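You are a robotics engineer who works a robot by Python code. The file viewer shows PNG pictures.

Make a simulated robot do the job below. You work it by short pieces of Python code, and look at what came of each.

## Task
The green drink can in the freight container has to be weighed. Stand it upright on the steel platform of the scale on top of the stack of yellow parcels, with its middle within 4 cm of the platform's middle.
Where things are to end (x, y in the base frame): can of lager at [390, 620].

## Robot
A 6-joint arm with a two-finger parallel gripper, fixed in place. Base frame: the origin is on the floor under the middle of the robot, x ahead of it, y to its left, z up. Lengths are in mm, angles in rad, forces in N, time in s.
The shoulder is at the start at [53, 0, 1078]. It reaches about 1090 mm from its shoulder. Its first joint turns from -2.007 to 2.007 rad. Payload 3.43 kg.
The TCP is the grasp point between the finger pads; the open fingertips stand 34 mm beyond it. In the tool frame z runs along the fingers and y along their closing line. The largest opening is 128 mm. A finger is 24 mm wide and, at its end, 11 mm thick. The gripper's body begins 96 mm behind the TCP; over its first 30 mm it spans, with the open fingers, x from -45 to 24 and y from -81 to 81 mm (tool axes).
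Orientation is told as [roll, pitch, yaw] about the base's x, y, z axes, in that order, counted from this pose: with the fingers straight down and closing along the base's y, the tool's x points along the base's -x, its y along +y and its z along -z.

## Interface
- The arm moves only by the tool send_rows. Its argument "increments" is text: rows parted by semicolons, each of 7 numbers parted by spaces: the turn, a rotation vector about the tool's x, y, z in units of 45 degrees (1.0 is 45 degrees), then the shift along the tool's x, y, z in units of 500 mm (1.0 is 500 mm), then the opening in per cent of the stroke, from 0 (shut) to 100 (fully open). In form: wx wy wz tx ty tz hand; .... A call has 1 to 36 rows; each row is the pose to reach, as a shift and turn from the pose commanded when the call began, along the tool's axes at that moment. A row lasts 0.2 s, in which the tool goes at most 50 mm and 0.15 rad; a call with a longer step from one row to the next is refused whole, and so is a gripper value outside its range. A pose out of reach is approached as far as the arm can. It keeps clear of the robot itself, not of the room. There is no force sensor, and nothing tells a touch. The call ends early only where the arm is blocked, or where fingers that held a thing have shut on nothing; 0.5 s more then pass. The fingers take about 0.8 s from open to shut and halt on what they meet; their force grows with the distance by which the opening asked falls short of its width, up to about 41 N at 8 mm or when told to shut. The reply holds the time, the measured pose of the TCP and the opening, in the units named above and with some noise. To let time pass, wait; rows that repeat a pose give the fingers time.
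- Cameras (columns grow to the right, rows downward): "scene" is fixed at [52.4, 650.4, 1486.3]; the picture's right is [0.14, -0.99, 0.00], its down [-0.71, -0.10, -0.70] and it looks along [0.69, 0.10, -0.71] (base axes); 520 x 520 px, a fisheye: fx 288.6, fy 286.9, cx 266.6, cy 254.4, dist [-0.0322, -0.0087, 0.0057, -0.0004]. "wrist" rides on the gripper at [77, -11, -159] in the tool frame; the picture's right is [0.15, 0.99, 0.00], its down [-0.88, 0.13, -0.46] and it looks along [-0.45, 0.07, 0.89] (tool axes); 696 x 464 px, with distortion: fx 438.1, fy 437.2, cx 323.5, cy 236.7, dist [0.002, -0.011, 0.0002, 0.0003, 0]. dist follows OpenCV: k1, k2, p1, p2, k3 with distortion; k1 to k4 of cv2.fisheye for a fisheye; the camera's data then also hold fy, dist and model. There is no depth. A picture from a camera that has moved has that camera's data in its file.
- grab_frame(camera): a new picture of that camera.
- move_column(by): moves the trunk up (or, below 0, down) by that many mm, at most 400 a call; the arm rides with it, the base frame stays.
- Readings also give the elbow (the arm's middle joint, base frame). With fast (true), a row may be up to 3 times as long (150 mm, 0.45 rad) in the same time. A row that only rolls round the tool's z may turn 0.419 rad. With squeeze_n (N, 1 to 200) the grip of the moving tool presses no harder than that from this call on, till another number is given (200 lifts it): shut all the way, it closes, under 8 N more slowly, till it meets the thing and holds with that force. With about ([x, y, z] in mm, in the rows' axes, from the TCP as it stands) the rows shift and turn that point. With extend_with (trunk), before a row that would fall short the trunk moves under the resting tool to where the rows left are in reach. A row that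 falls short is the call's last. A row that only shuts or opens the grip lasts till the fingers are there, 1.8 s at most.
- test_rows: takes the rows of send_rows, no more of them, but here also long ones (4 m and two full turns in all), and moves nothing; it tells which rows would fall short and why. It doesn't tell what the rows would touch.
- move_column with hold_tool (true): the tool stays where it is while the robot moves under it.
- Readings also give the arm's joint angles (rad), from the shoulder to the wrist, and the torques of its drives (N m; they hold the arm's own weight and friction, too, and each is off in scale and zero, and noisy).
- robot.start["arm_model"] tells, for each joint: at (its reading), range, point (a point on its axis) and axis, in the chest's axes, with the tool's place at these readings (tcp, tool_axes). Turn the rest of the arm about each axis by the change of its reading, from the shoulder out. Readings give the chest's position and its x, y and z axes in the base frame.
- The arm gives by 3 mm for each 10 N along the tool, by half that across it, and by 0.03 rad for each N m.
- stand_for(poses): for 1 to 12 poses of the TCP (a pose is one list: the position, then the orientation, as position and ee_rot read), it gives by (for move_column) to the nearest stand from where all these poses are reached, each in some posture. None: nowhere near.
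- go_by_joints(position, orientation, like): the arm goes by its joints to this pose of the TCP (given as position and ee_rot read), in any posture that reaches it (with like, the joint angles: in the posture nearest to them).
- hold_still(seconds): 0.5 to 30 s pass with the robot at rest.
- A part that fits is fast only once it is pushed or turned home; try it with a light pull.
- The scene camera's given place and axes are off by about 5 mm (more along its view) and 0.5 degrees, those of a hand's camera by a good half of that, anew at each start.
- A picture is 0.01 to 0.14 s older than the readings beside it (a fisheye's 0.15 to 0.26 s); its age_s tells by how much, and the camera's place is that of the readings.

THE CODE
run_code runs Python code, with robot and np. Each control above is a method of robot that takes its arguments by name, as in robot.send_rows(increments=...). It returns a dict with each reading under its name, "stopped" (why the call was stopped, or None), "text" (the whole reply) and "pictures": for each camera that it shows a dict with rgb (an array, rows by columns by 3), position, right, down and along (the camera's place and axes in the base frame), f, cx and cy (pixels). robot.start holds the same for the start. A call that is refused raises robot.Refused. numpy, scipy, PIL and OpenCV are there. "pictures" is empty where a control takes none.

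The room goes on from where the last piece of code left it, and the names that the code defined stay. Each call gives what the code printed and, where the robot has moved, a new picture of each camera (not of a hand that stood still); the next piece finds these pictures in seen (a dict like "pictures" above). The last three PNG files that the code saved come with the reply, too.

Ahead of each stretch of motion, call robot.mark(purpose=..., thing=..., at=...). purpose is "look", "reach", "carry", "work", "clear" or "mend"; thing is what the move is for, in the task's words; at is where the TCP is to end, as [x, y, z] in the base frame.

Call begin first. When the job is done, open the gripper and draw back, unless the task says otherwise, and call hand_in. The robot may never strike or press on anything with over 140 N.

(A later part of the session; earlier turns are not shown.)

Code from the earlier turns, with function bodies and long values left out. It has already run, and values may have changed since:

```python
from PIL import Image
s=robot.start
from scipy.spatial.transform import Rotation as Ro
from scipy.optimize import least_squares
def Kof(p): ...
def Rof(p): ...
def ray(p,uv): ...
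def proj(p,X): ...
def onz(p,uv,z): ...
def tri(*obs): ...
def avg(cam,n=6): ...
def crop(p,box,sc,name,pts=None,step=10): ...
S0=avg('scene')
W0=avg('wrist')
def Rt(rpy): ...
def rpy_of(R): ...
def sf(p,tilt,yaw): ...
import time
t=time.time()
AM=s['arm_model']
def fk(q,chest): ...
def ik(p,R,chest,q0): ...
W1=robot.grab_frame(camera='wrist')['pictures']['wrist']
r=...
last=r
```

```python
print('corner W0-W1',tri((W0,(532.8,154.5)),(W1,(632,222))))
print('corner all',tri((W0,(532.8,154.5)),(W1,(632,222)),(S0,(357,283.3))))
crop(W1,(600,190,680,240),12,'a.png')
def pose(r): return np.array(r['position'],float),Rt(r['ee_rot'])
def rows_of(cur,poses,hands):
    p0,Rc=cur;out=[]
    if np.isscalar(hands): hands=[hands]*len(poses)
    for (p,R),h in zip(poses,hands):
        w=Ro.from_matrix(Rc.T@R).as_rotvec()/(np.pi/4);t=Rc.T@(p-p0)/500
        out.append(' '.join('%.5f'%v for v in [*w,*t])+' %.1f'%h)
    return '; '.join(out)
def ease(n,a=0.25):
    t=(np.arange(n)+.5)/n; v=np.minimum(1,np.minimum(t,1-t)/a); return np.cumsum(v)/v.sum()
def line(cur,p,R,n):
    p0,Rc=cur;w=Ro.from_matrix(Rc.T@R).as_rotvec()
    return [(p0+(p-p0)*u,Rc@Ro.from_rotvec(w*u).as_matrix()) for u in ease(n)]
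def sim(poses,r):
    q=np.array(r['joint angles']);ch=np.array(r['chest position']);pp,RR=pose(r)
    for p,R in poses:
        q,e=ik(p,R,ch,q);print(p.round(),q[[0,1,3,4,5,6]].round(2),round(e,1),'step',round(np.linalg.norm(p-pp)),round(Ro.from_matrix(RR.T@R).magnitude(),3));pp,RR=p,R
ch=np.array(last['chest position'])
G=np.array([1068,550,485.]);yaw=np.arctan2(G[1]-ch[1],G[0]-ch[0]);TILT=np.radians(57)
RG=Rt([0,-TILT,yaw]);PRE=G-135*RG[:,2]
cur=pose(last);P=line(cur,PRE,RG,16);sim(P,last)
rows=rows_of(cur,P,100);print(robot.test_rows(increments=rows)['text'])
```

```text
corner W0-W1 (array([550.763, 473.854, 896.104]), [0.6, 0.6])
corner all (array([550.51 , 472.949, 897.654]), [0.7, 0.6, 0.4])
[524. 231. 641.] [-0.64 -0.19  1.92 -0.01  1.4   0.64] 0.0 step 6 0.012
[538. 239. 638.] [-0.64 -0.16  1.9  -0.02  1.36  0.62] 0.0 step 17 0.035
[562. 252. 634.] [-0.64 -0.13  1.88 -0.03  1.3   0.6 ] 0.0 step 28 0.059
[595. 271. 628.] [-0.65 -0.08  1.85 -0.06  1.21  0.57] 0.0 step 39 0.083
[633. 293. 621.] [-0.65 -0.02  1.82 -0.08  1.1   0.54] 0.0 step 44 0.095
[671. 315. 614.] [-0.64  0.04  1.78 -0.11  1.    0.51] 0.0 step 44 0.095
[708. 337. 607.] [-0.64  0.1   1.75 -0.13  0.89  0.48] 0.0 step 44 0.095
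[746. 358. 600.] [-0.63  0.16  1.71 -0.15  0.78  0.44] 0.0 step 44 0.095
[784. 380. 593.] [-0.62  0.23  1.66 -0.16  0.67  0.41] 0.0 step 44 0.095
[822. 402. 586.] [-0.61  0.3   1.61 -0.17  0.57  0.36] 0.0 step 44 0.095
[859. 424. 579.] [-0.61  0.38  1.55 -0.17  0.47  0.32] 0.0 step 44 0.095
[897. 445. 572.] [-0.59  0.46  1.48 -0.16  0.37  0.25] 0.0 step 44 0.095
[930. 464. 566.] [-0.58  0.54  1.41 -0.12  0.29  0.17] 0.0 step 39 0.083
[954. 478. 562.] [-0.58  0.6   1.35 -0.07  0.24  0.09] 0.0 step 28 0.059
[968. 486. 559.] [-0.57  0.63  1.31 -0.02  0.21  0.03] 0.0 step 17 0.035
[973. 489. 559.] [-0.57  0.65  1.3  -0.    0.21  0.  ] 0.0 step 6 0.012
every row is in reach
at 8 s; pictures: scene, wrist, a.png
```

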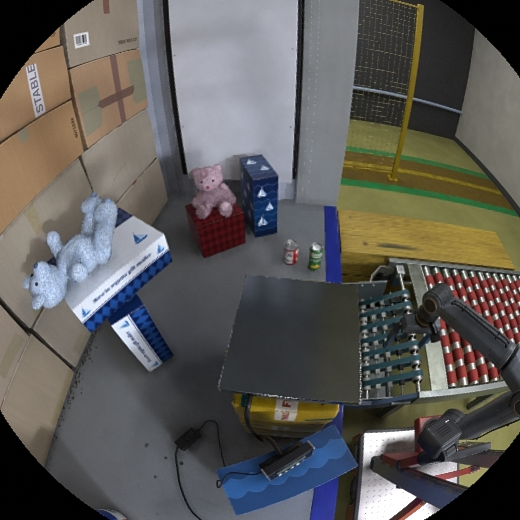

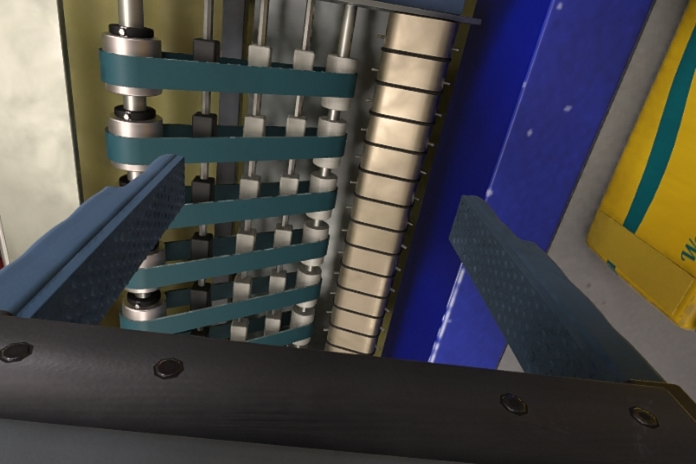

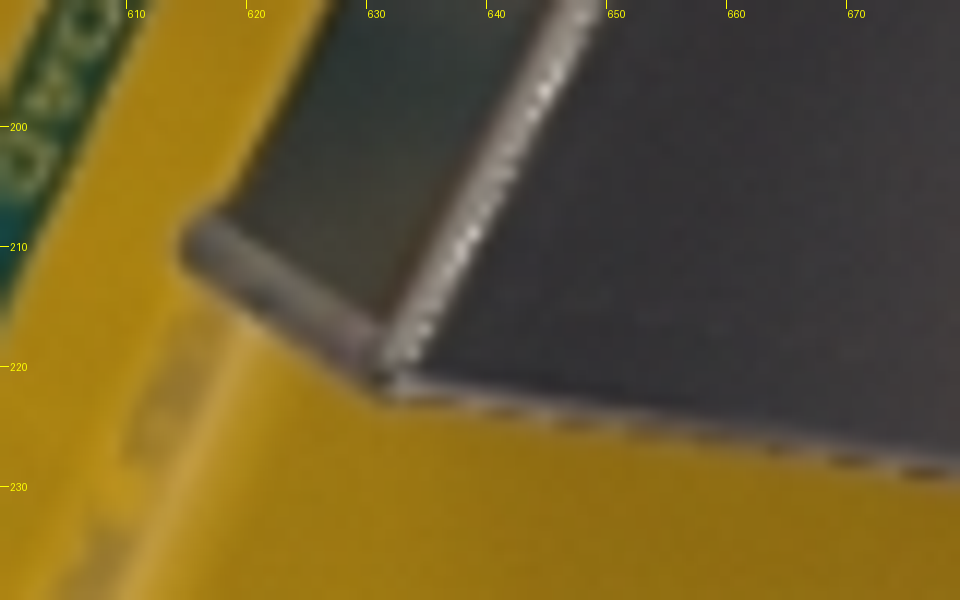

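```python
robot.mark(purpose="reach",thing="green drink can",at=PRE.round().tolist())
last=robot.send_rows(increments=rows);print(last['text'])
cmd=P[-1]
W2=avg('wrist');S2=avg('scene')
def cyl(c,r,zs,n=36): return np.array([[c[0]+r*np.cos(a),c[1]+r*np.sin(a),z] for z in zs for a in np.linspace(0,2*np.pi,n,endpoint=False)])
crop(W2,(200,0,560,380),3,'a.png',pts=proj(W2,cyl(G,29,[390,536])),step=20)
crop(S2,(270,220,390,310),9,'b.png',pts=proj(S2,cyl(G,29,[390,536])))
```

```text
time_s: 11.6
position: [972.3, 490.3, 561.7]
ee_rot: [0.009, -0.992, 0.561]
finger_gap: 128.1
joint angles: [-0.574, 0.642, 0.0, 1.293, -0.012, 0.215, 0.019]
joint torques: [1.2, -32.07, 0.94, -10.61, -0.04, -1.26, -0.15]
elbow: [453.0, 154.6, 812.2]
joints allow a turn about the tool's z of: [2.967, -2.967]
trunk travel left (down, up): [-13.0, 777.0]
chest position: [213.7, 0.9, 498.5]
chest axes: [[1.0, 0.0, -0.0001], [0.0, 1.0, -0.0001], [0.0001, 0.0001, 1.0]]
at 12 s; pictures: scene, wrist, a.png, b.png
```

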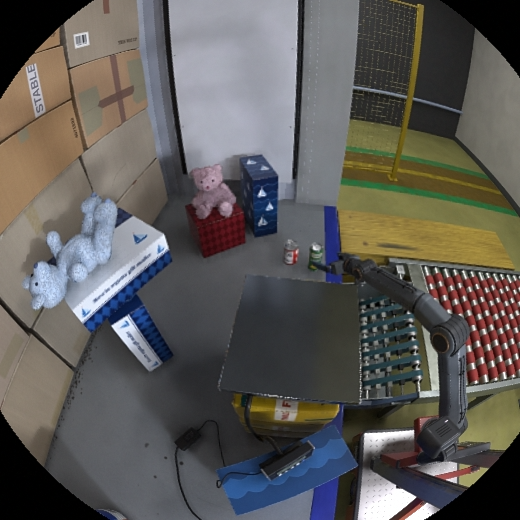

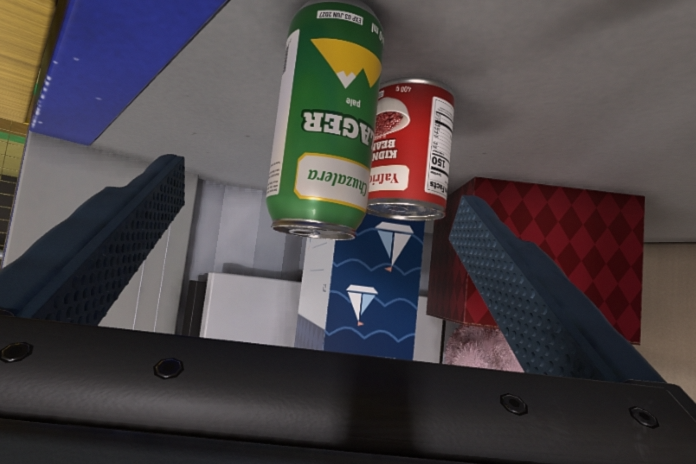

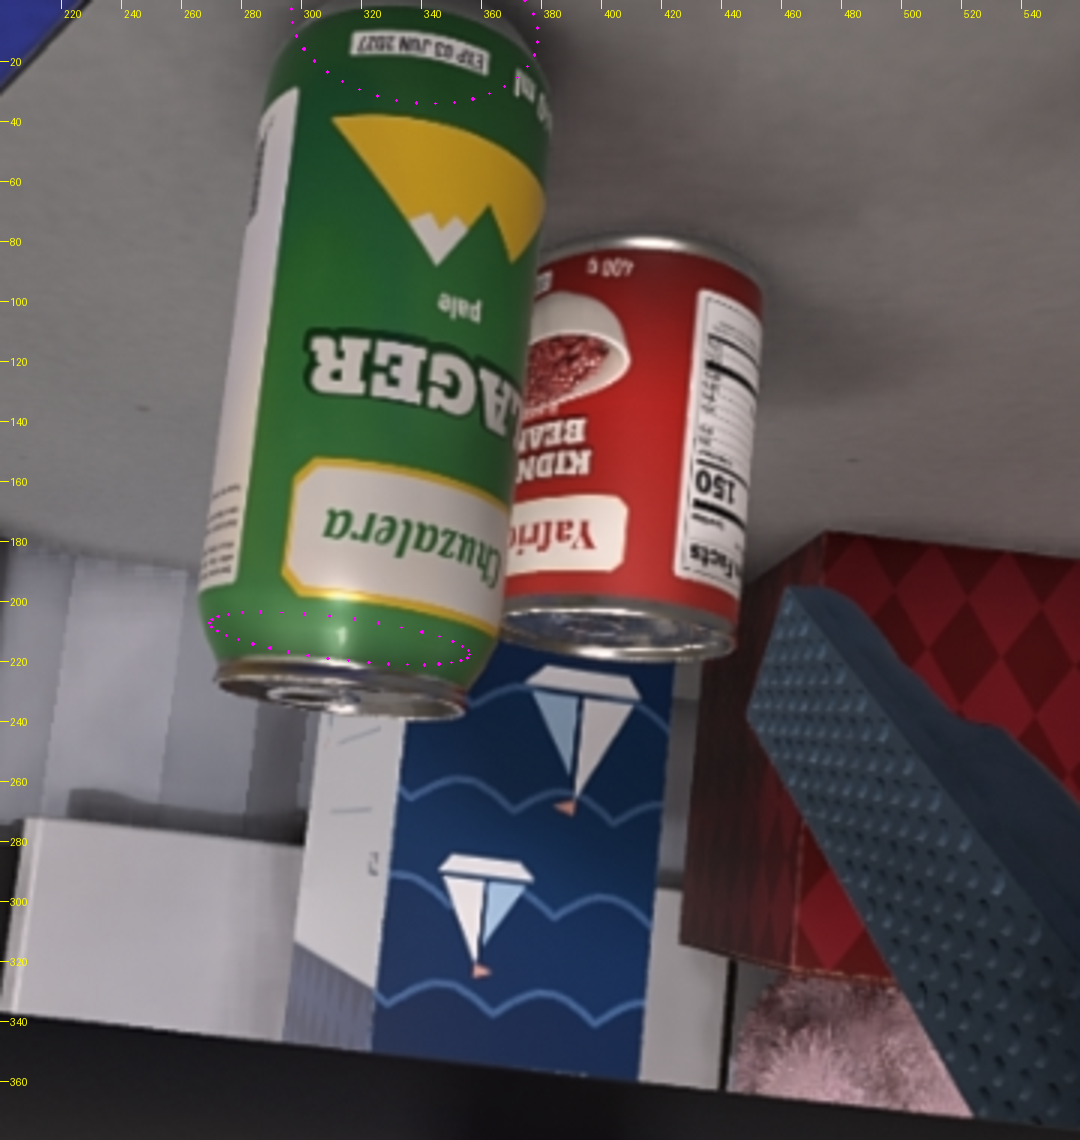

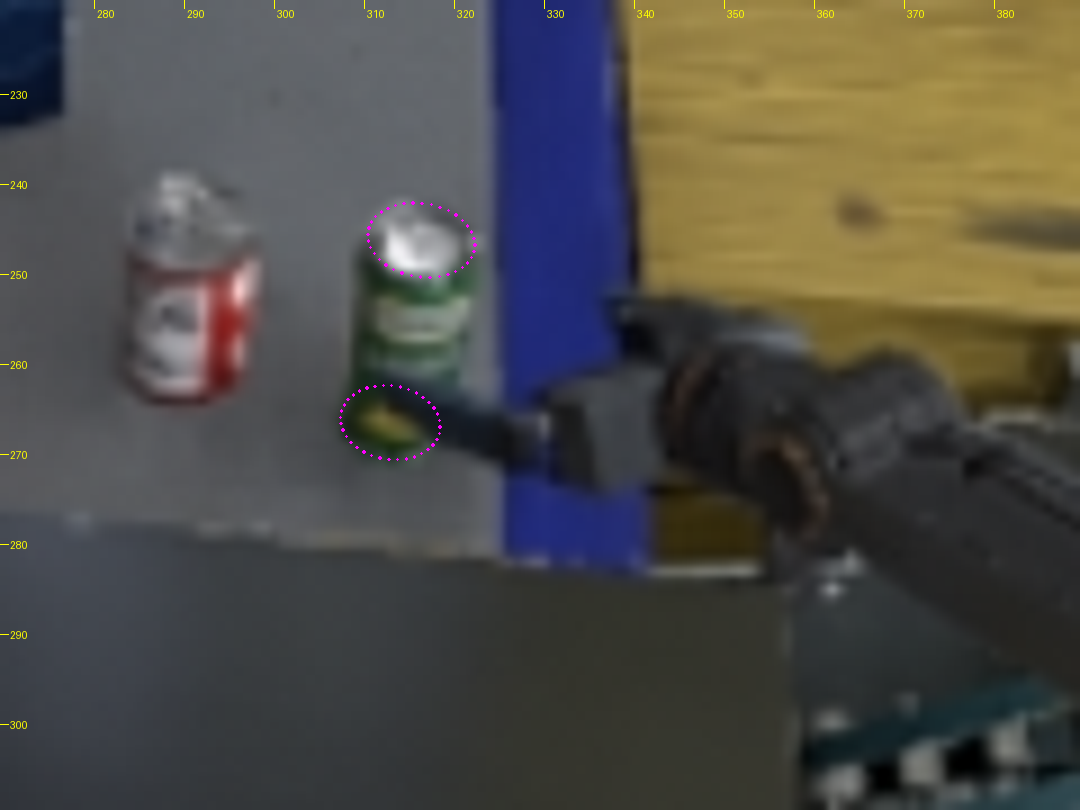

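```python
print(W2['position'],W2['along'])
top=tri((W0,(421.3,323.5)),(W2,(313,231)));print('top',top)
print('top all',tri((W0,(421.3,323.5)),(W2,(313,231)),(S0,(316.3,246))))
print('red top',tri((W0,(461,331)),(W2,(404,211))))
T=top[0]
def side(p,uv,c):
    o,d=ray(p,uv);n=np.array([-d[1],d[0]]);n/=np.linalg.norm(n);return round(float(n@(o[:2]-c[:2])),1)
for uv in [(265.5,197),(287.5,32),(366,209),(383.5,42),(271.5,226),(354.5,236)]: print(uv,side(W2,uv,T))
def oncyl(p,uv,c,r):
    o,d=ray(p,uv);a=d[:2]@d[:2];b=2*d[:2]@(o[:2]-c[:2]);cc=(o[:2]-c[:2])@(o[:2]-c[:2])-r*r
    return o+d*(-b-np.sqrt(b*b-4*a*cc))/(2*a)
print('green low edge',oncyl(W2,(335,1.5),T,32.5))
print('peak',oncyl(W2,(345,88),T,32.5))
print('W0 low',oncyl(W0,(410,281),T,32.5))
print('red low',oncyl(W2,(418,78),tri((W0,(461,331)),(W2,(404,211)))[0],37))
crop(W2,(280,0,400,60),9,'a.png')
crop(W0,(385,268,445,345),12,'b.png',pts=proj(W0,np.r_[cyl(T,32.5,[400]),cyl(T,27,[T[2]])]))
crop(W1,(400,310,465,370),14,'c.png',pts=proj(W1,np.r_[cyl(T,32.5,[400]),cyl(T,27,[T[2]])]))
```

```text
[830.  385.7 583. ] [ 0.8   0.59 -0.11]
top (array([1060.112,  545.784,  549.116]), [0.5, 0.5])
top all (array([1061.447,  548.426,  546.563]), [2.2, 2.3, 3.7])
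red top (array([1096.935,  665.806,  509.858]), [0.8, 0.8])
(265.5, 197) -32.4
(287.5, 32) -32.6
(366, 209) 32.8
(383.5, 42) 32.4
(271.5, 226) -26.2
(354.5, 236) 27.4
green low edge [1035.302  524.79   412.123]
peak [1029.297  535.454  465.24 ]
W0 low [1029.538  534.762  413.444]
red low [1070.384  640.038  404.295]
at 12 s; pictures: a.png, b.png, c.png
```

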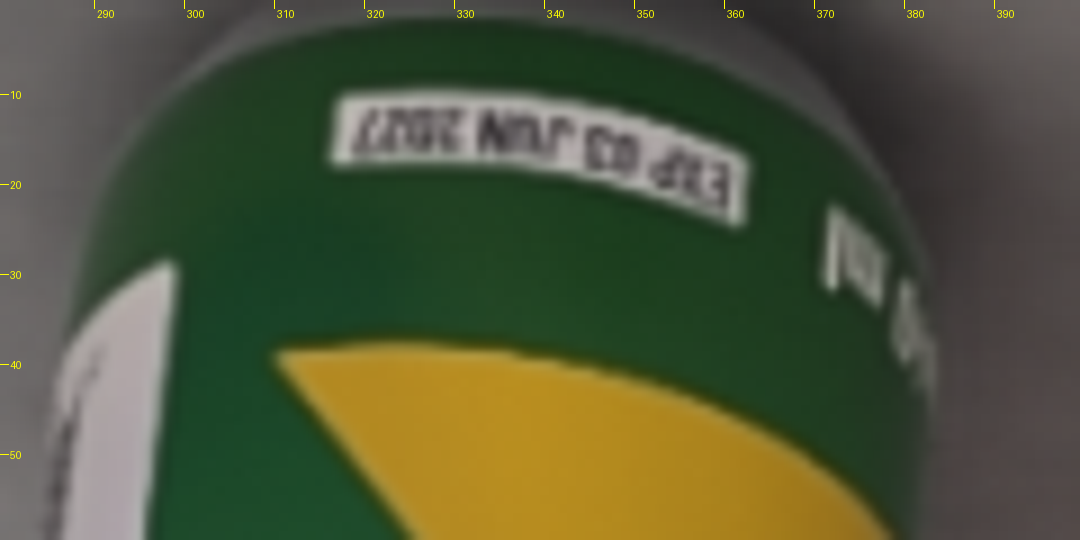

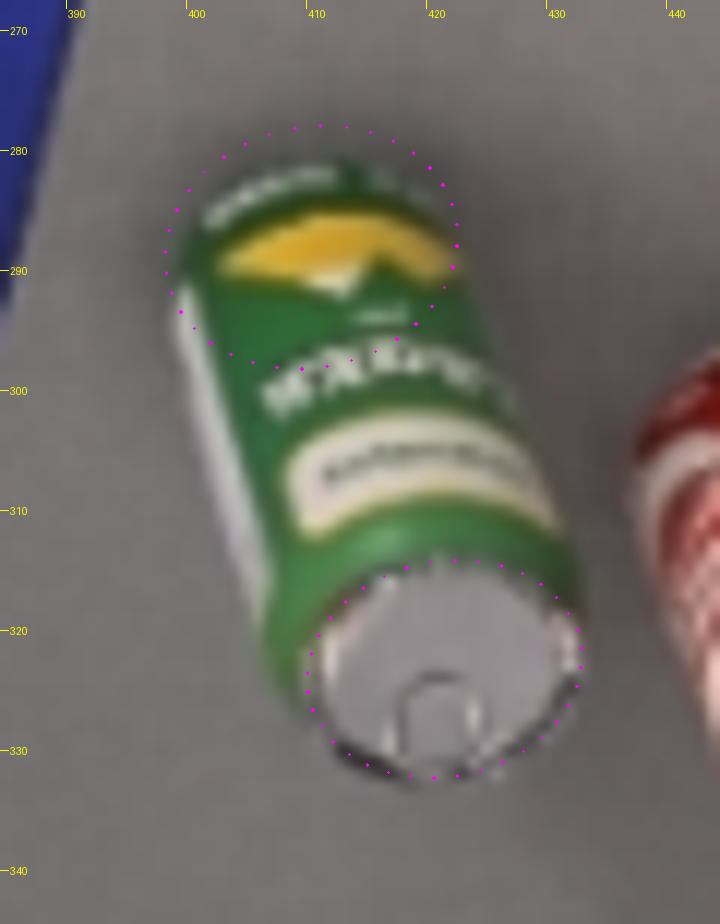

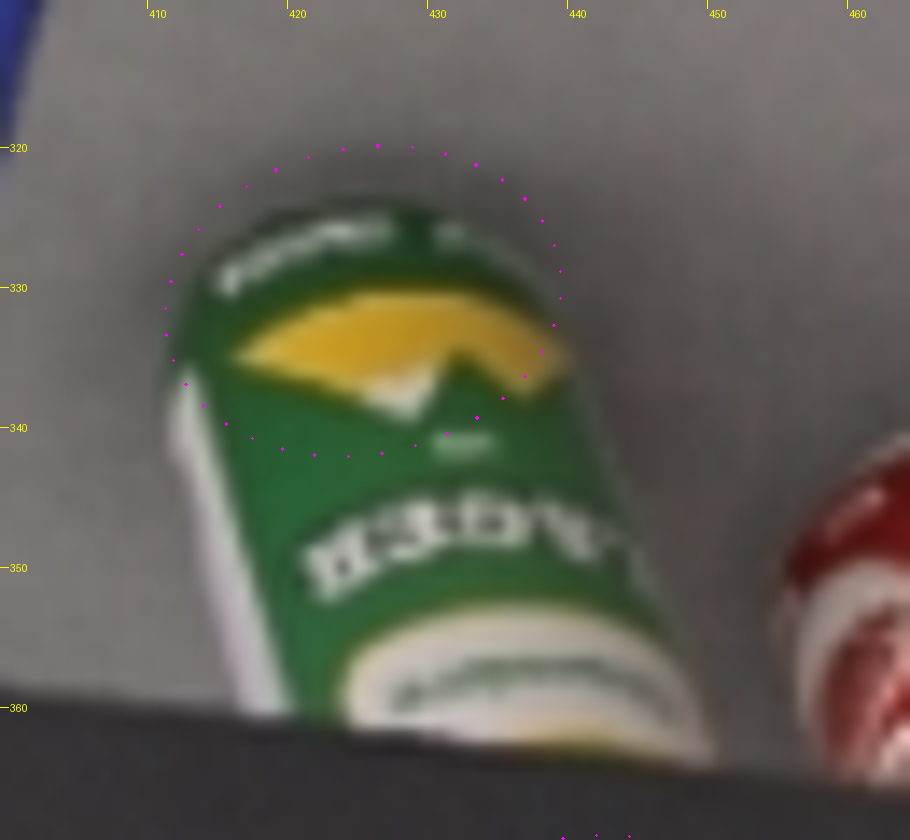

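```python
G=np.array([1062,547,488.])
robot.mark(purpose="reach",thing="green drink can",at=G.tolist())
P=line(cmd,G,RG,6)
rows=rows_of(cmd,P+[P[-1]],[94,87,80,80,80,80,80])
print(robot.test_rows(increments=rows)['text'])
last=robot.send_rows(increments=rows);print(last['text']);cmd=P[-1]
W3=robot.grab_frame(camera='wrist')['pictures']['wrist'];r3=last
if last['stopped'] is None and np.linalg.norm(np.array(last['position'])-G)<7:
    last=robot.send_rows(increments='0 0 0 0 0 0 0',squeeze_n=32);print(last['text'])
r4=last
W4=avg('wrist')
Image.fromarray(np.hstack([W3['rgb'],W4['rgb']])).save('a.png')
```

```text
every row is in reach
time_s: 13.3
position: [1062.4, 545.4, 490.4]
ee_rot: [0.001, -0.997, 0.565]
finger_gap: 102.1
joint angles: [-0.572, 1.021, 0.0, 0.78, -0.007, 0.344, 0.01]
joint torques: [0.68, -39.71, 1.43, -10.63, -0.18, -1.2, -0.08]
elbow: [532.1, 206.2, 682.8]
joints allow a turn about the tool's z of: [2.967, -2.967]
trunk travel left (down, up): [-13.0, 777.0]
chest position: [213.7, 0.9, 498.5]
chest axes: [[1.0, 0.0, -0.0001], [0.0, 1.0, -0.0001], [0.0001, 0.0001, 1.0]]
time_s: 14.8
position: [1062.0, 547.2, 490.6]
ee_rot: [-0.001, -0.996, 0.57]
finger_gap: 65.1
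joint angles: [-0.572, 1.025, 0.0, 0.775, -0.012, 0.347, 0.014]
joint torques: [0.98, -37.61, 1.29, -11.01, -0.26, -0.96, -0.03]
elbow: [529.1, 207.7, 681.9]
joints allow a turn about the tool's z of: [2.967, -2.967]
trunk travel left (down, up): [-13.0, 777.0]
chest position: [213.8, 0.9, 498.5]
chest axes: [[1.0, 0.0002, -0.0001], [-0.0002, 1.0, -0.0001], [0.0001, 0.0001, 1.0]]
at 15 s; pictures: scene, wrist, a.png
```

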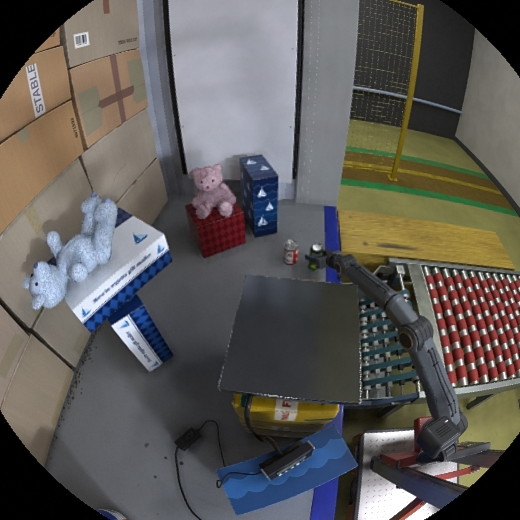

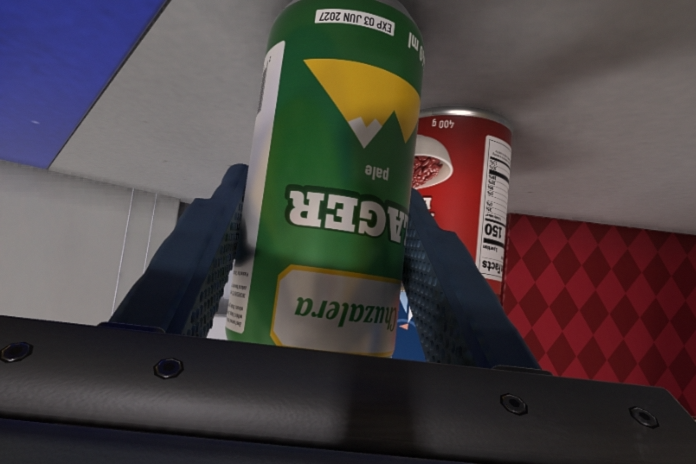

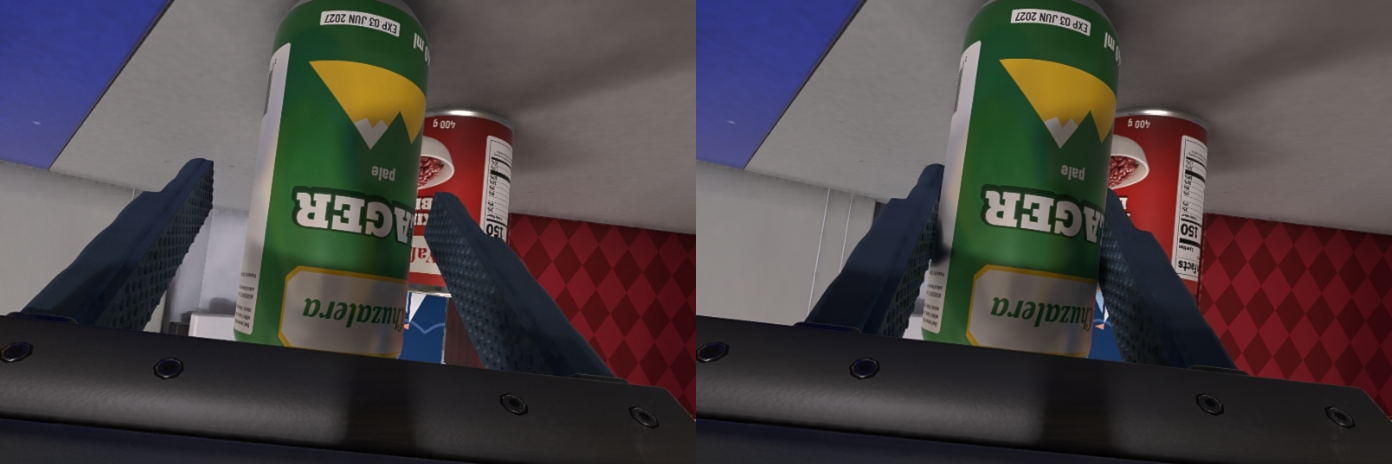

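```python
from scipy.interpolate import CubicSpline
print('parcel top corner',tri((W0,(528,187)),(W1,(606,252))))
ch=np.array(last['chest position'])
GOAL=np.array([387,622.]);rg=np.linalg.norm(GOAL-ch[:2]);ag=np.arctan2(*(GOAL-ch[:2])[::-1]);print(rg,ag)
def cy(r,a,z): return np.array([ch[0]+r*np.cos(a),ch[1]+r*np.sin(a),z])
wp=np.array([G,cy(998,.572,545),cy(950,.58,680),cy(872,.61,820),cy(775,.67,945),cy(688,.78,1018),cy(648,.95,1045),cy(642,1.15,1040),cy(rg,ag,1015)])
t=np.r_[0,np.cumsum(np.linalg.norm(np.diff(wp,axis=0),axis=1))];sp=CubicSpline(t,wp,bc_type='natural')
P=[]
for u in ease(29,0.2):
    p=sp(u*t[-1]);P.append((p,Rt([0,-TILT,np.arctan2(p[1]-ch[1],p[0]-ch[0])])))
sim(P,last)
def dbox(X,lo,hi): return np.linalg.norm(np.maximum(0,np.maximum(np.array(lo)-X,X-np.array(hi))),axis=1).min()
print([ (round(dbox(cyl(p,33,[p[2]-89]),[215,468,850],[553,778,899])),round(dbox(cyl(p,33,[p[2]-89]),[150,485,400],[625,780,850]))) for p,R in P])
rows=rows_of(cmd,P,0);print(robot.test_rows(increments=rows)['text'])
```

```text
parcel top corner (array([608.29 , 518.242, 830.986]), [0.2, 0.2])
644.7972161850577 1.2988449773007296
[1061.  547.  492.] [-0.57  1.02  0.78 -0.    0.35  0.  ] 0.0 step 1 0.003
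[1060.  546.  503.] [-0.57  1.01  0.78 -0.    0.36  0.  ] 0.0 step 11 0.0
[1057.  544.  522.] [-0.57  0.98  0.78 -0.    0.39  0.  ] 0.0 step 19 0.0
[1052.  541.  548.] [-0.57  0.95  0.78 -0.    0.42  0.  ] 0.0 step 27 0.0
[1045.  537.  580.] [-0.57  0.91  0.78 -0.    0.46  0.  ] 0.0 step 34 0.001
[1032.  531.  620.] [-0.57  0.85  0.79 -0.    0.51  0.  ] 0.0 step 42 0.002
[1017.  525.  661.] [-0.58  0.79  0.8  -0.    0.56  0.  ] 0.0 step 44 0.003
[999. 518. 700.] [-0.58  0.73  0.81 -0.    0.61  0.  ] 0.0 step 44 0.005
[979. 513. 739.] [-0.59  0.67  0.82 -0.    0.66  0.  ] 0.0 step 44 0.007
[957. 507. 777.] [-0.6   0.62  0.82 -0.    0.71  0.  ] 0.0 step 44 0.008
[933. 501. 814.] [-0.61  0.57  0.81 -0.    0.77  0.  ] 0.0 step 44 0.01
[908. 496. 849.] [-0.62  0.52  0.8  -0.    0.83  0.  ] 0.0 step 44 0.012
[881. 491. 884.] [-0.63  0.48  0.78 -0.    0.89  0.  ] 0.0 step 44 0.014
[852. 486. 916.] [-0.65  0.44  0.76 -0.    0.95  0.  ] 0.0 step 44 0.017
[820. 482. 946.] [-0.67  0.39  0.75 -0.    1.    0.  ] 0.0 step 44 0.021
[784. 479. 974.] [-0.7   0.34  0.75 -0.    1.06  0.  ] 0.0 step 45 0.026
[747. 479. 997.] [-0.73  0.3   0.75 -0.    1.1   0.  ] 0.0 step 44 0.034
[ 707.  484. 1016.] [-0.77  0.26  0.75 -0.    1.14  0.  ] 0.0 step 44 0.043
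[ 667.  495. 1030.] [-0.83  0.23  0.75 -0.    1.17  0.  ] 0.0 step 44 0.053
[ 627.  511. 1040.] [-0.89  0.21  0.75 -0.    1.19  0.  ] 0.0 step 44 0.061
[ 587.  530. 1045.] [-0.96  0.19  0.75 -0.    1.2   0.  ] 0.0 step 45 0.066
[ 548.  550. 1047.] [-1.02  0.18  0.76 -0.    1.2   0.  ] 0.0 step 44 0.068
[ 509.  571. 1045.] [-1.09  0.17  0.78 -0.    1.19  0.  ] 0.0 step 44 0.068
[ 472.  589. 1039.] [-1.16  0.16  0.82  0.    1.17 -0.  ] 0.0 step 42 0.064
[ 442.  601. 1032.] [-1.21  0.14  0.87  0.    1.14 -0.  ] 0.0 step 34 0.052
[ 418.  611. 1025.] [-1.25  0.13  0.9   0.    1.12 -0.  ] 0.0 step 27 0.04
[ 401.  617. 1019.] [-1.28  0.12  0.93  0.    1.1  -0.  ] 0.0 step 19 0.028
[ 390.  621. 1016.] [-1.29  0.11  0.95  0.    1.09 -0.  ] 0.0 step 11 0.017
[ 387.  622. 1015.] [-1.3   0.11  0.95  0.    1.08 -0.  ] 0.0 step 4 0.006
[(653, 403), (644, 402), (629, 399), (609, 394), (582, 387), (549, 374), (513, 359), (477, 341), (441, 321), (405, 299), (369, 275), (334, 250), (300, 223), (267, 194), (234, 162), (198, 131), (161, 106), (125, 92), (92, 92), (66, 101), (57, 106), (59, 108), (57, 106), (51, 100), (44, 93), (37, 86), (31, 80), (28, 77), (27, 76)]
every row is in reach
at 15 s; pictures: scene, wrist
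```

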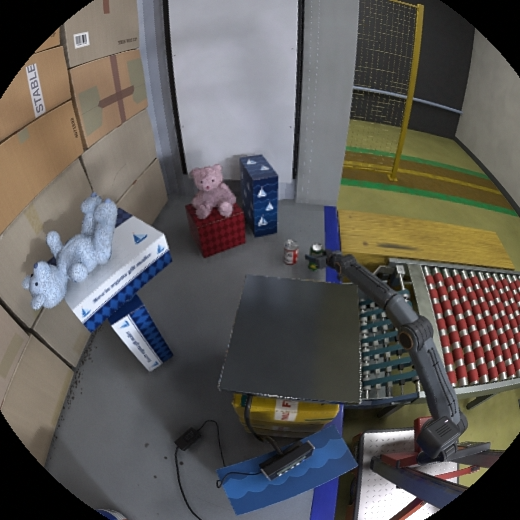

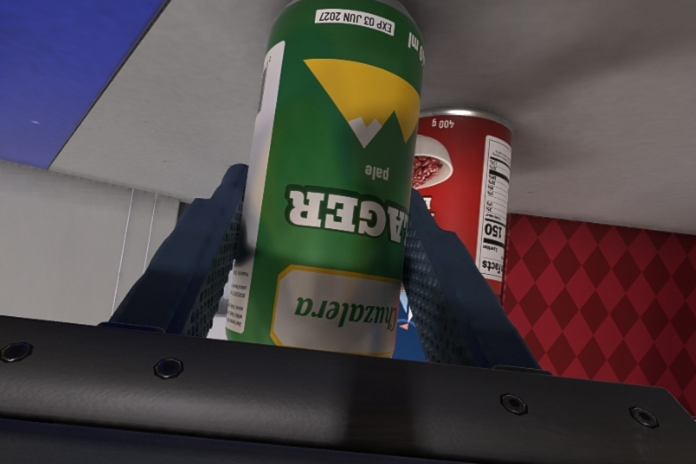

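```python
robot.mark(purpose="carry",thing="green drink can",at=[387,622,987])
last=robot.send_rows(increments=rows);print(last['text'],last['stopped']);cmd=P[-1];r5=last
W5=avg('wrist');S5=avg('scene')
sc=[(357,283.3),(245.3,274.5),(217.5,388.5),(360.3,402.5)]
cs=np.array([onz(S0,uv,898) for uv in sc]);print(cs,cs.mean(0));print(proj(W5,cs))
edges=np.vstack([np.linspace(cs[i],cs[i+1],25) for i in [1]]+[np.linspace(cs[1],(cs[0]+cs[1])/2,12),np.linspace(cs[2],(cs[3]+cs[2])/2,12)])
crop(W5,(0,0,696,464),2,'a.png',pts=proj(W5,edges),step=50)
crop(S5,(200,230,420,420),5,'b.png',step=20)
```

```text
time_s: 16.6
position: [1019.5, 525.3, 655.3]
ee_rot: [0.004, -0.992, 0.571]
finger_gap: 42.0
joint angles: [-0.578, 0.803, 0.0, 0.787, 0.003, 0.559, 0.0]
joint torques: [0.5, -35.79, 0.97, -11.56, -0.08, -1.25, -0.14]
elbow: [491.2, 183.4, 758.6]
joints allow a turn about the tool's z of: [2.967, -2.967]
trunk travel left (down, up): [-13.0, 777.0]
chest position: [213.8, 0.9, 498.4]
chest axes: [[1.0, 0.0, -0.0001], [0.0, 1.0, -0.0001], [0.0001, 0.0001, 1.0]]
stopped in row 7: the held thing left the tool; the commanded pose is now the measured one stopped in row 7: the held thing left the tool; the commanded pose is now the measured one
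[[550.706 473.107 898.   ]
 [542.879 776.333 898.   ]
 [219.669 777.387 898.   ]
 [219.562 475.516 898.   ]] [383.204 625.586 898.   ]
[[  -40.18   -137.144]
 [58281.772 34411.112]
 [ -351.662   -37.094]
 [  -30.03     53.261]]
at 18 s; pictures: scene, wrist, a.png, b.png
```

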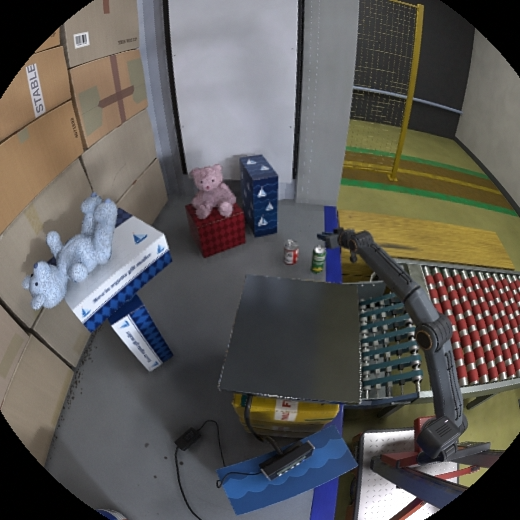

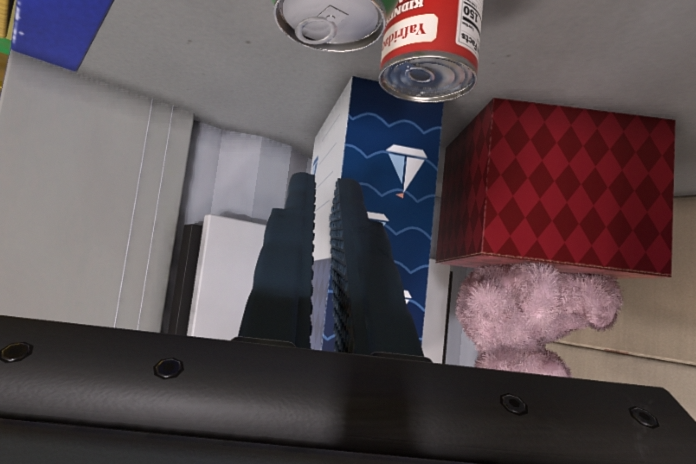

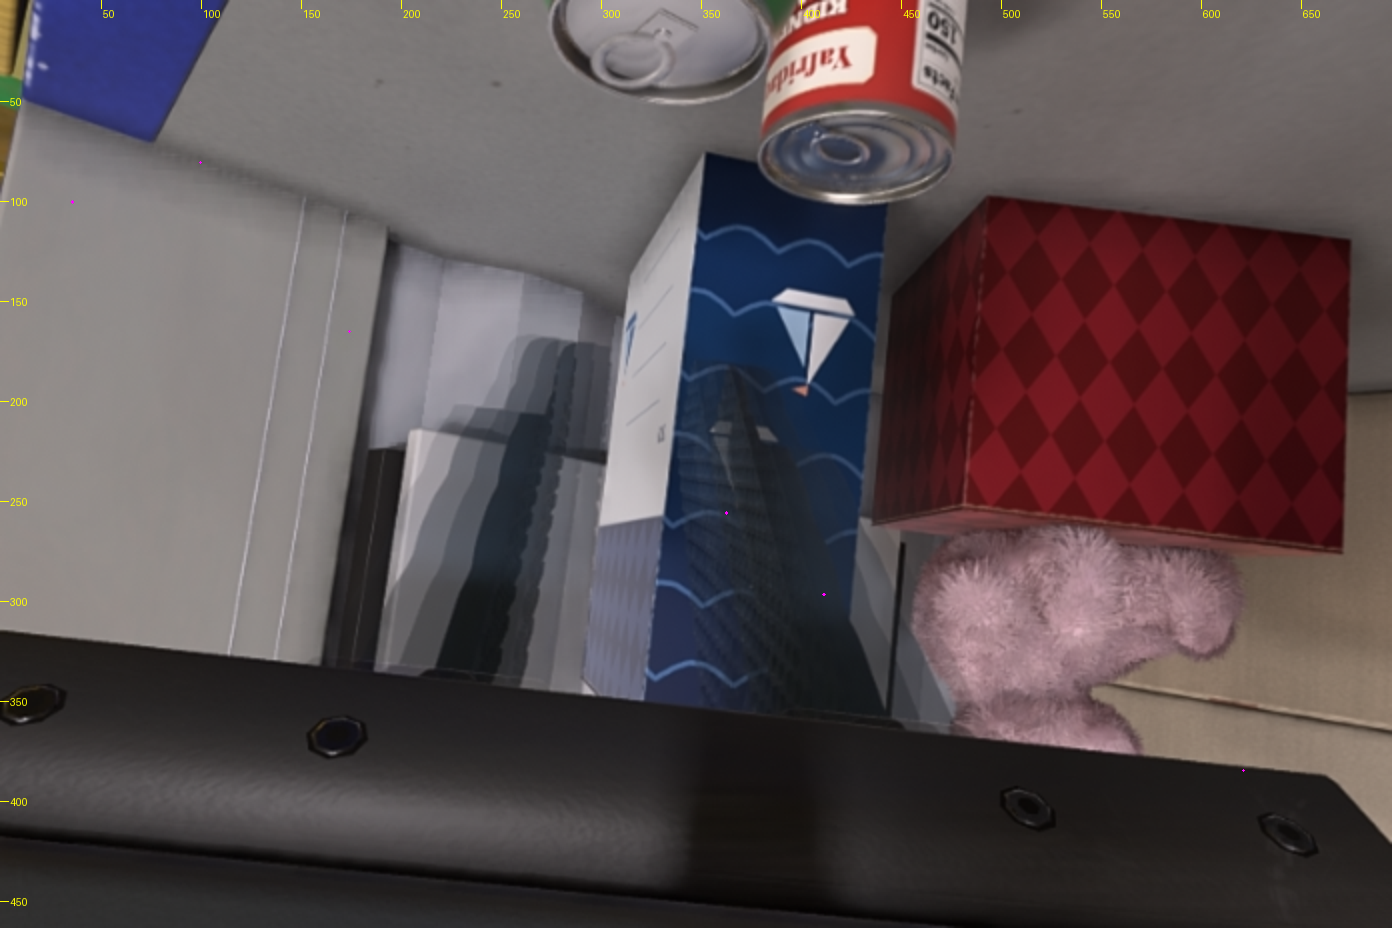

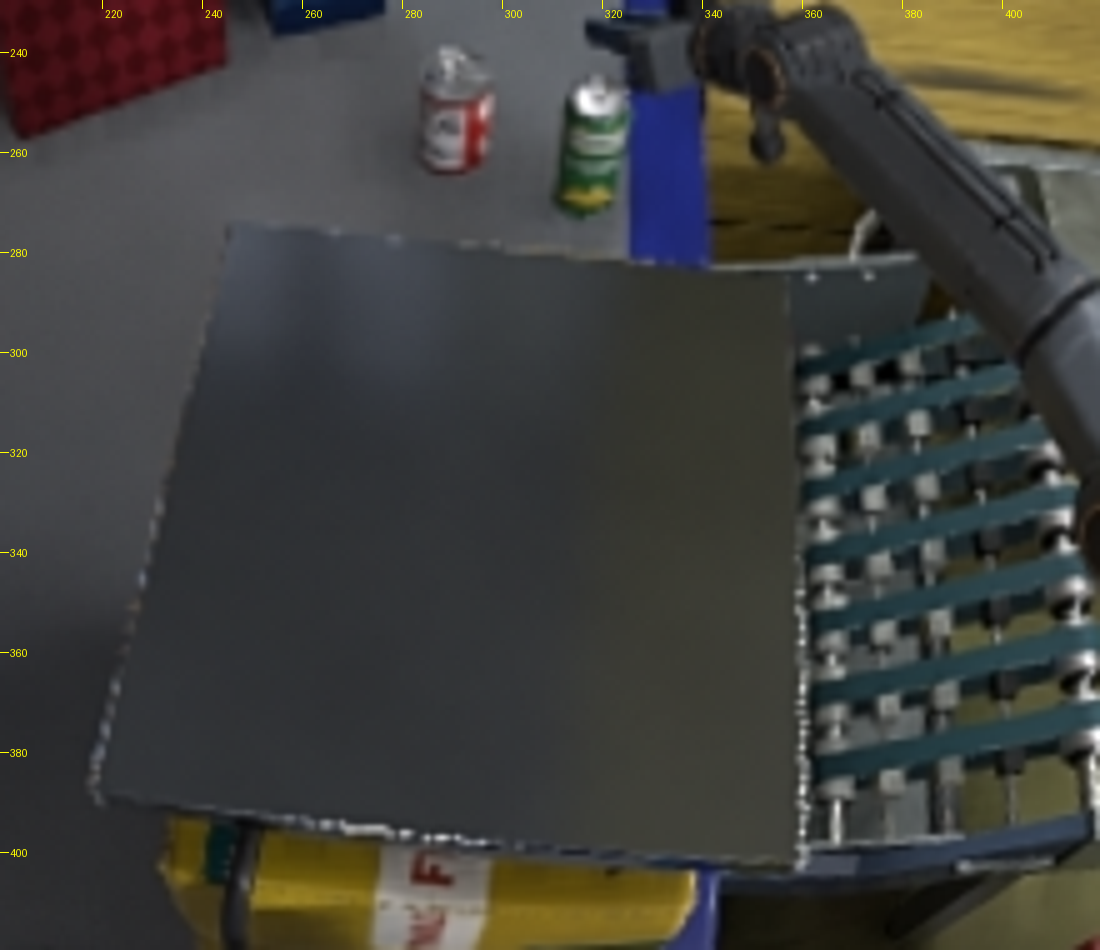

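```python
W6=avg('wrist');W6=avg('wrist');S6=avg('scene')
print(W6['position'],W6['along'])
crop(S6,(270,225,350,285),14,'a.png')
rim=[(274,11),(280,25),(295,39),(315,48),(335,51.5),(355,48),(372,39),(383,25),(385,15),(381,3)]
X=np.array([onz(W6,uv,549) for uv in rim])
f=least_squares(lambda c:np.linalg.norm(X[:,:2]-c[:2],axis=1)-c[2],[1045,535,27]);print(f.x,f.fun)
print('scene old/new',onz(S0,(316.3,246),549),onz(S6,(318.8,248.6),549))
print('red',onz(W6,(428,77),510))
crop(W6,(250,0,500,120),5,'b.png',pts=proj(W6,cyl(f.x,f.x[2],[549])),step=20)
crop(W4,(90,0,560,380),3,'c.png',step=50)
for uv in [(226,325),(268,45),(398,340),(423,70)]: print(uv,side(W4,uv,np.array(r4['position'])))
```

```text
[879.6 420.1 678. ] [ 0.795  0.598 -0.107]
[1047.863  533.767   27.573] [-0.465 -0.744  0.003  0.949  1.479 -0.454 -1.702 -0.909  0.343  1.501]
scene old/new [1054.951  551.482  549.   ] [1038.724  539.3    549.   ]
red [1097.934  665.849  510.   ]
(226, 325) -34.3
(268, 45) -34.0
(398, 340) 32.8
(423, 70) 31.5
at 18 s; pictures: a.png, b.png, c.png
```

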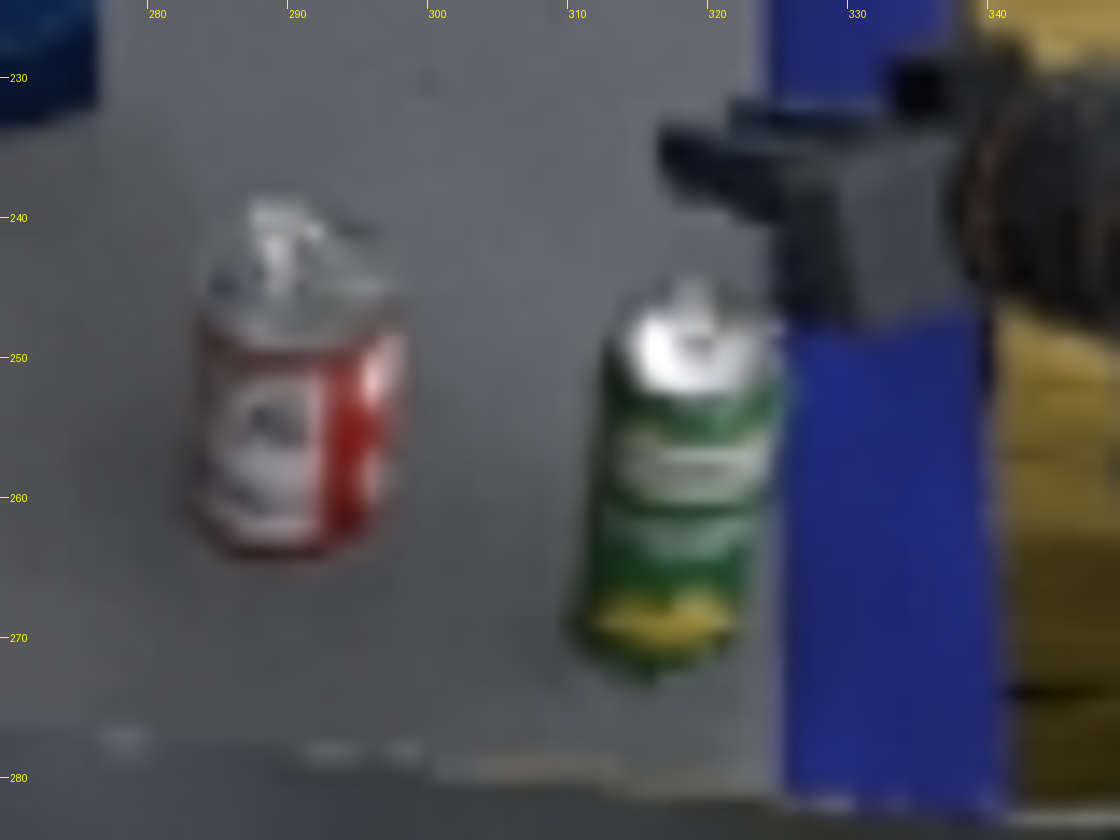

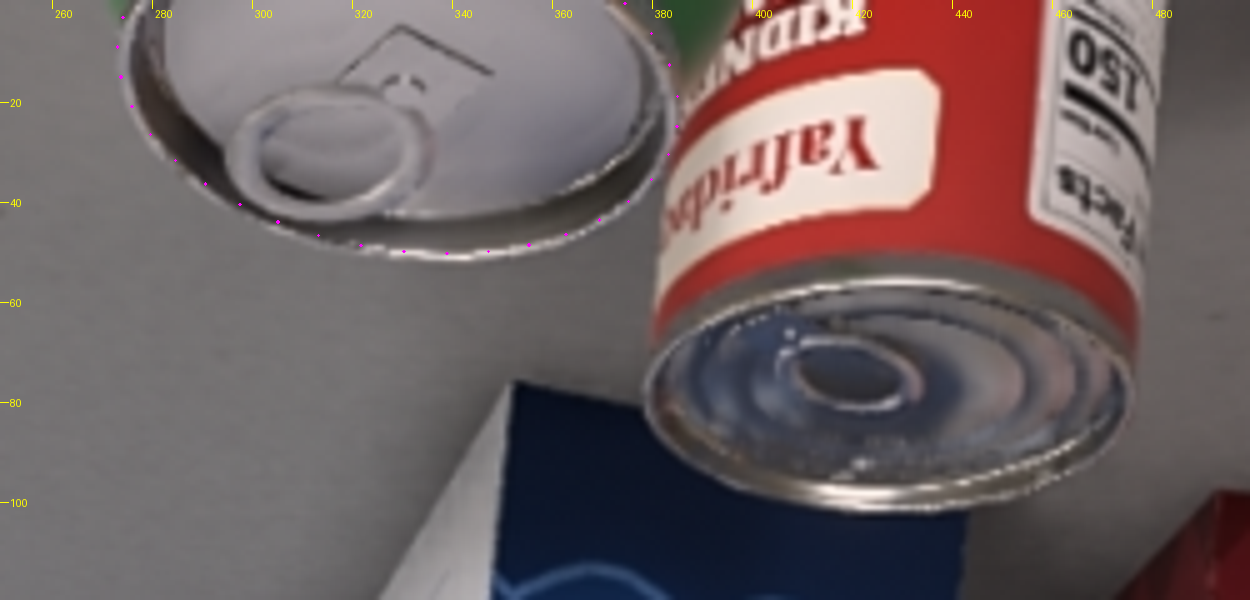

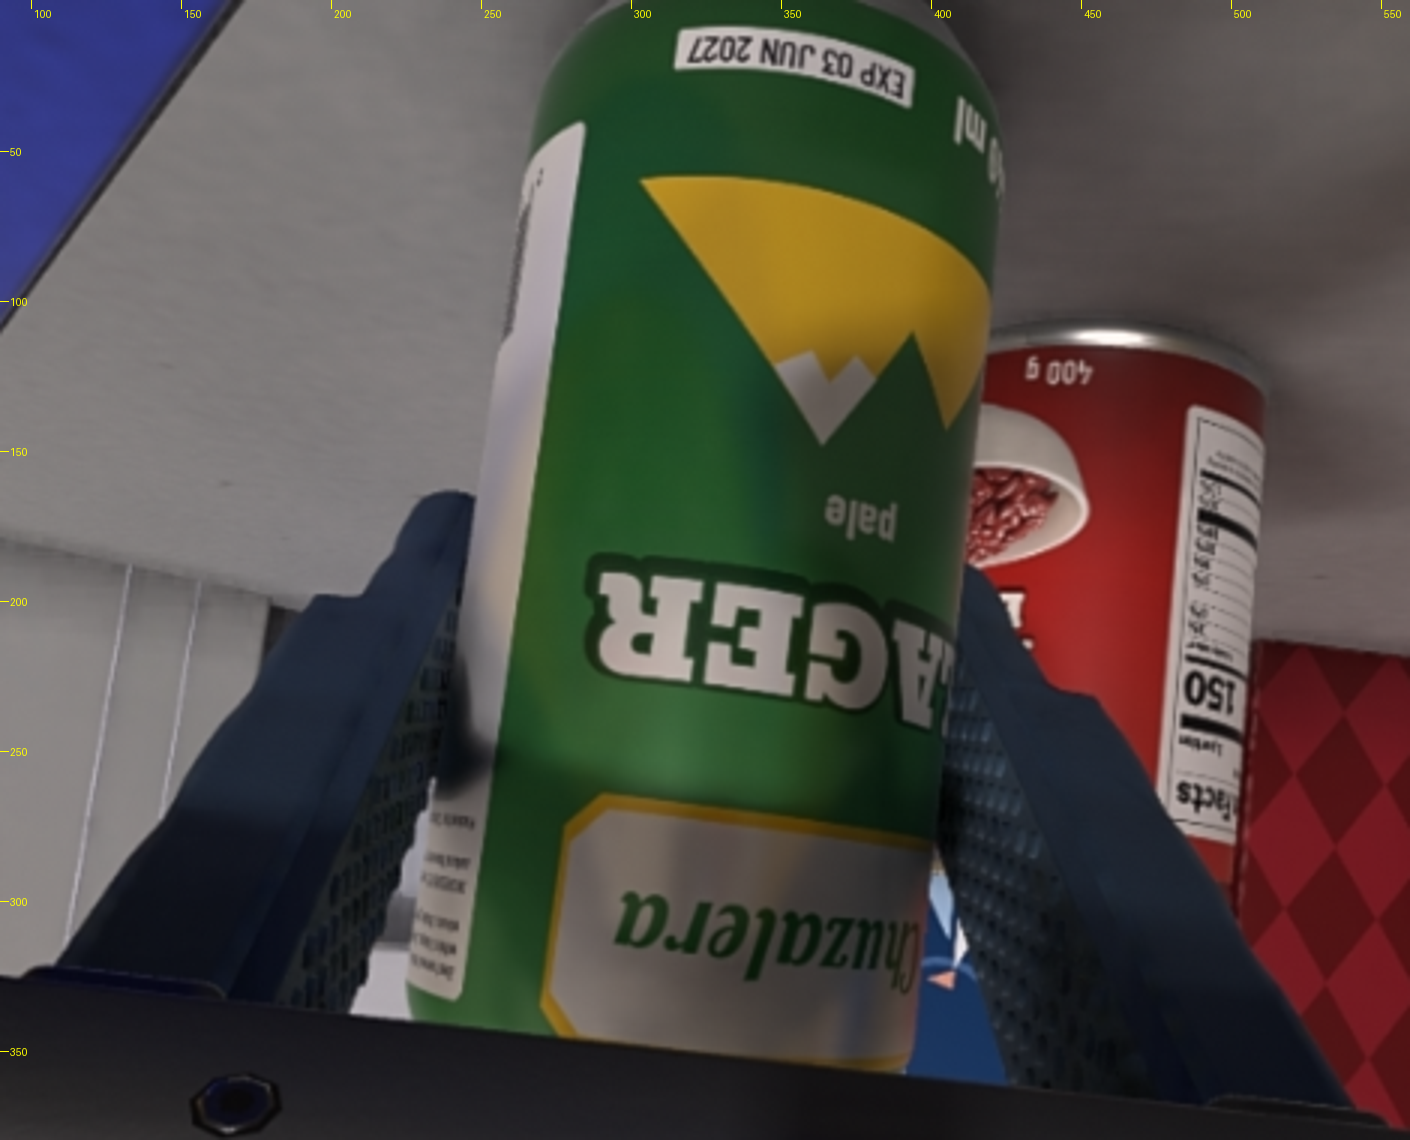

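```python
cmd=pose(r5)
G=np.array([1047.5,534.5,482.]);RG=Rt([0,-TILT,np.arctan2(G[1]-ch[1],G[0]-ch[0])])
robot.mark(purpose="mend",thing="green drink can",at=G.tolist())
v=np.array([2,4,6,8,10,12,14,18,22,24,22,17,11,4.]);us=np.cumsum(v)/v.sum()
w=Ro.from_matrix(cmd[1].T@RG).as_rotvec()
P=[(cmd[0]+(G-cmd[0])*u,cmd[1]@Ro.from_rotvec(w*u).as_matrix()) for u in us]
rows=rows_of(cmd,P,82)
print(robot.test_rows(increments=rows)['text'])
last=robot.send_rows(increments=rows,squeeze_n=200);print(last['text']);cmd=P[-1];r7=last
W7=avg('wrist')
crop(W7,(90,0,560,380),3,'a.png',pts=proj(W7,cyl(G,33,[412,450,490,530])),step=50)
```

```text
every row is in reach
time_s: 20.9
position: [1046.5, 536.0, 479.8]
ee_rot: [0.004, -0.992, 0.574]
finger_gap: 104.5
joint angles: [-0.571, 0.955, 0.0, 0.925, 0.03, 0.271, -0.031]
joint torques: [0.27, -38.31, 0.94, -10.78, -0.23, -1.21, -0.1]
elbow: [522.2, 197.5, 704.9]
joints allow a turn about the tool's z of: [2.967, -2.967]
trunk travel left (down, up): [-13.0, 777.0]
chest position: [213.8, 0.9, 498.5]
chest axes: [[1.0, 0.0, -0.0001], [0.0, 1.0, -0.0001], [0.0001, 0.0001, 1.0]]
at 21 s; pictures: scene, wrist, a.png
```

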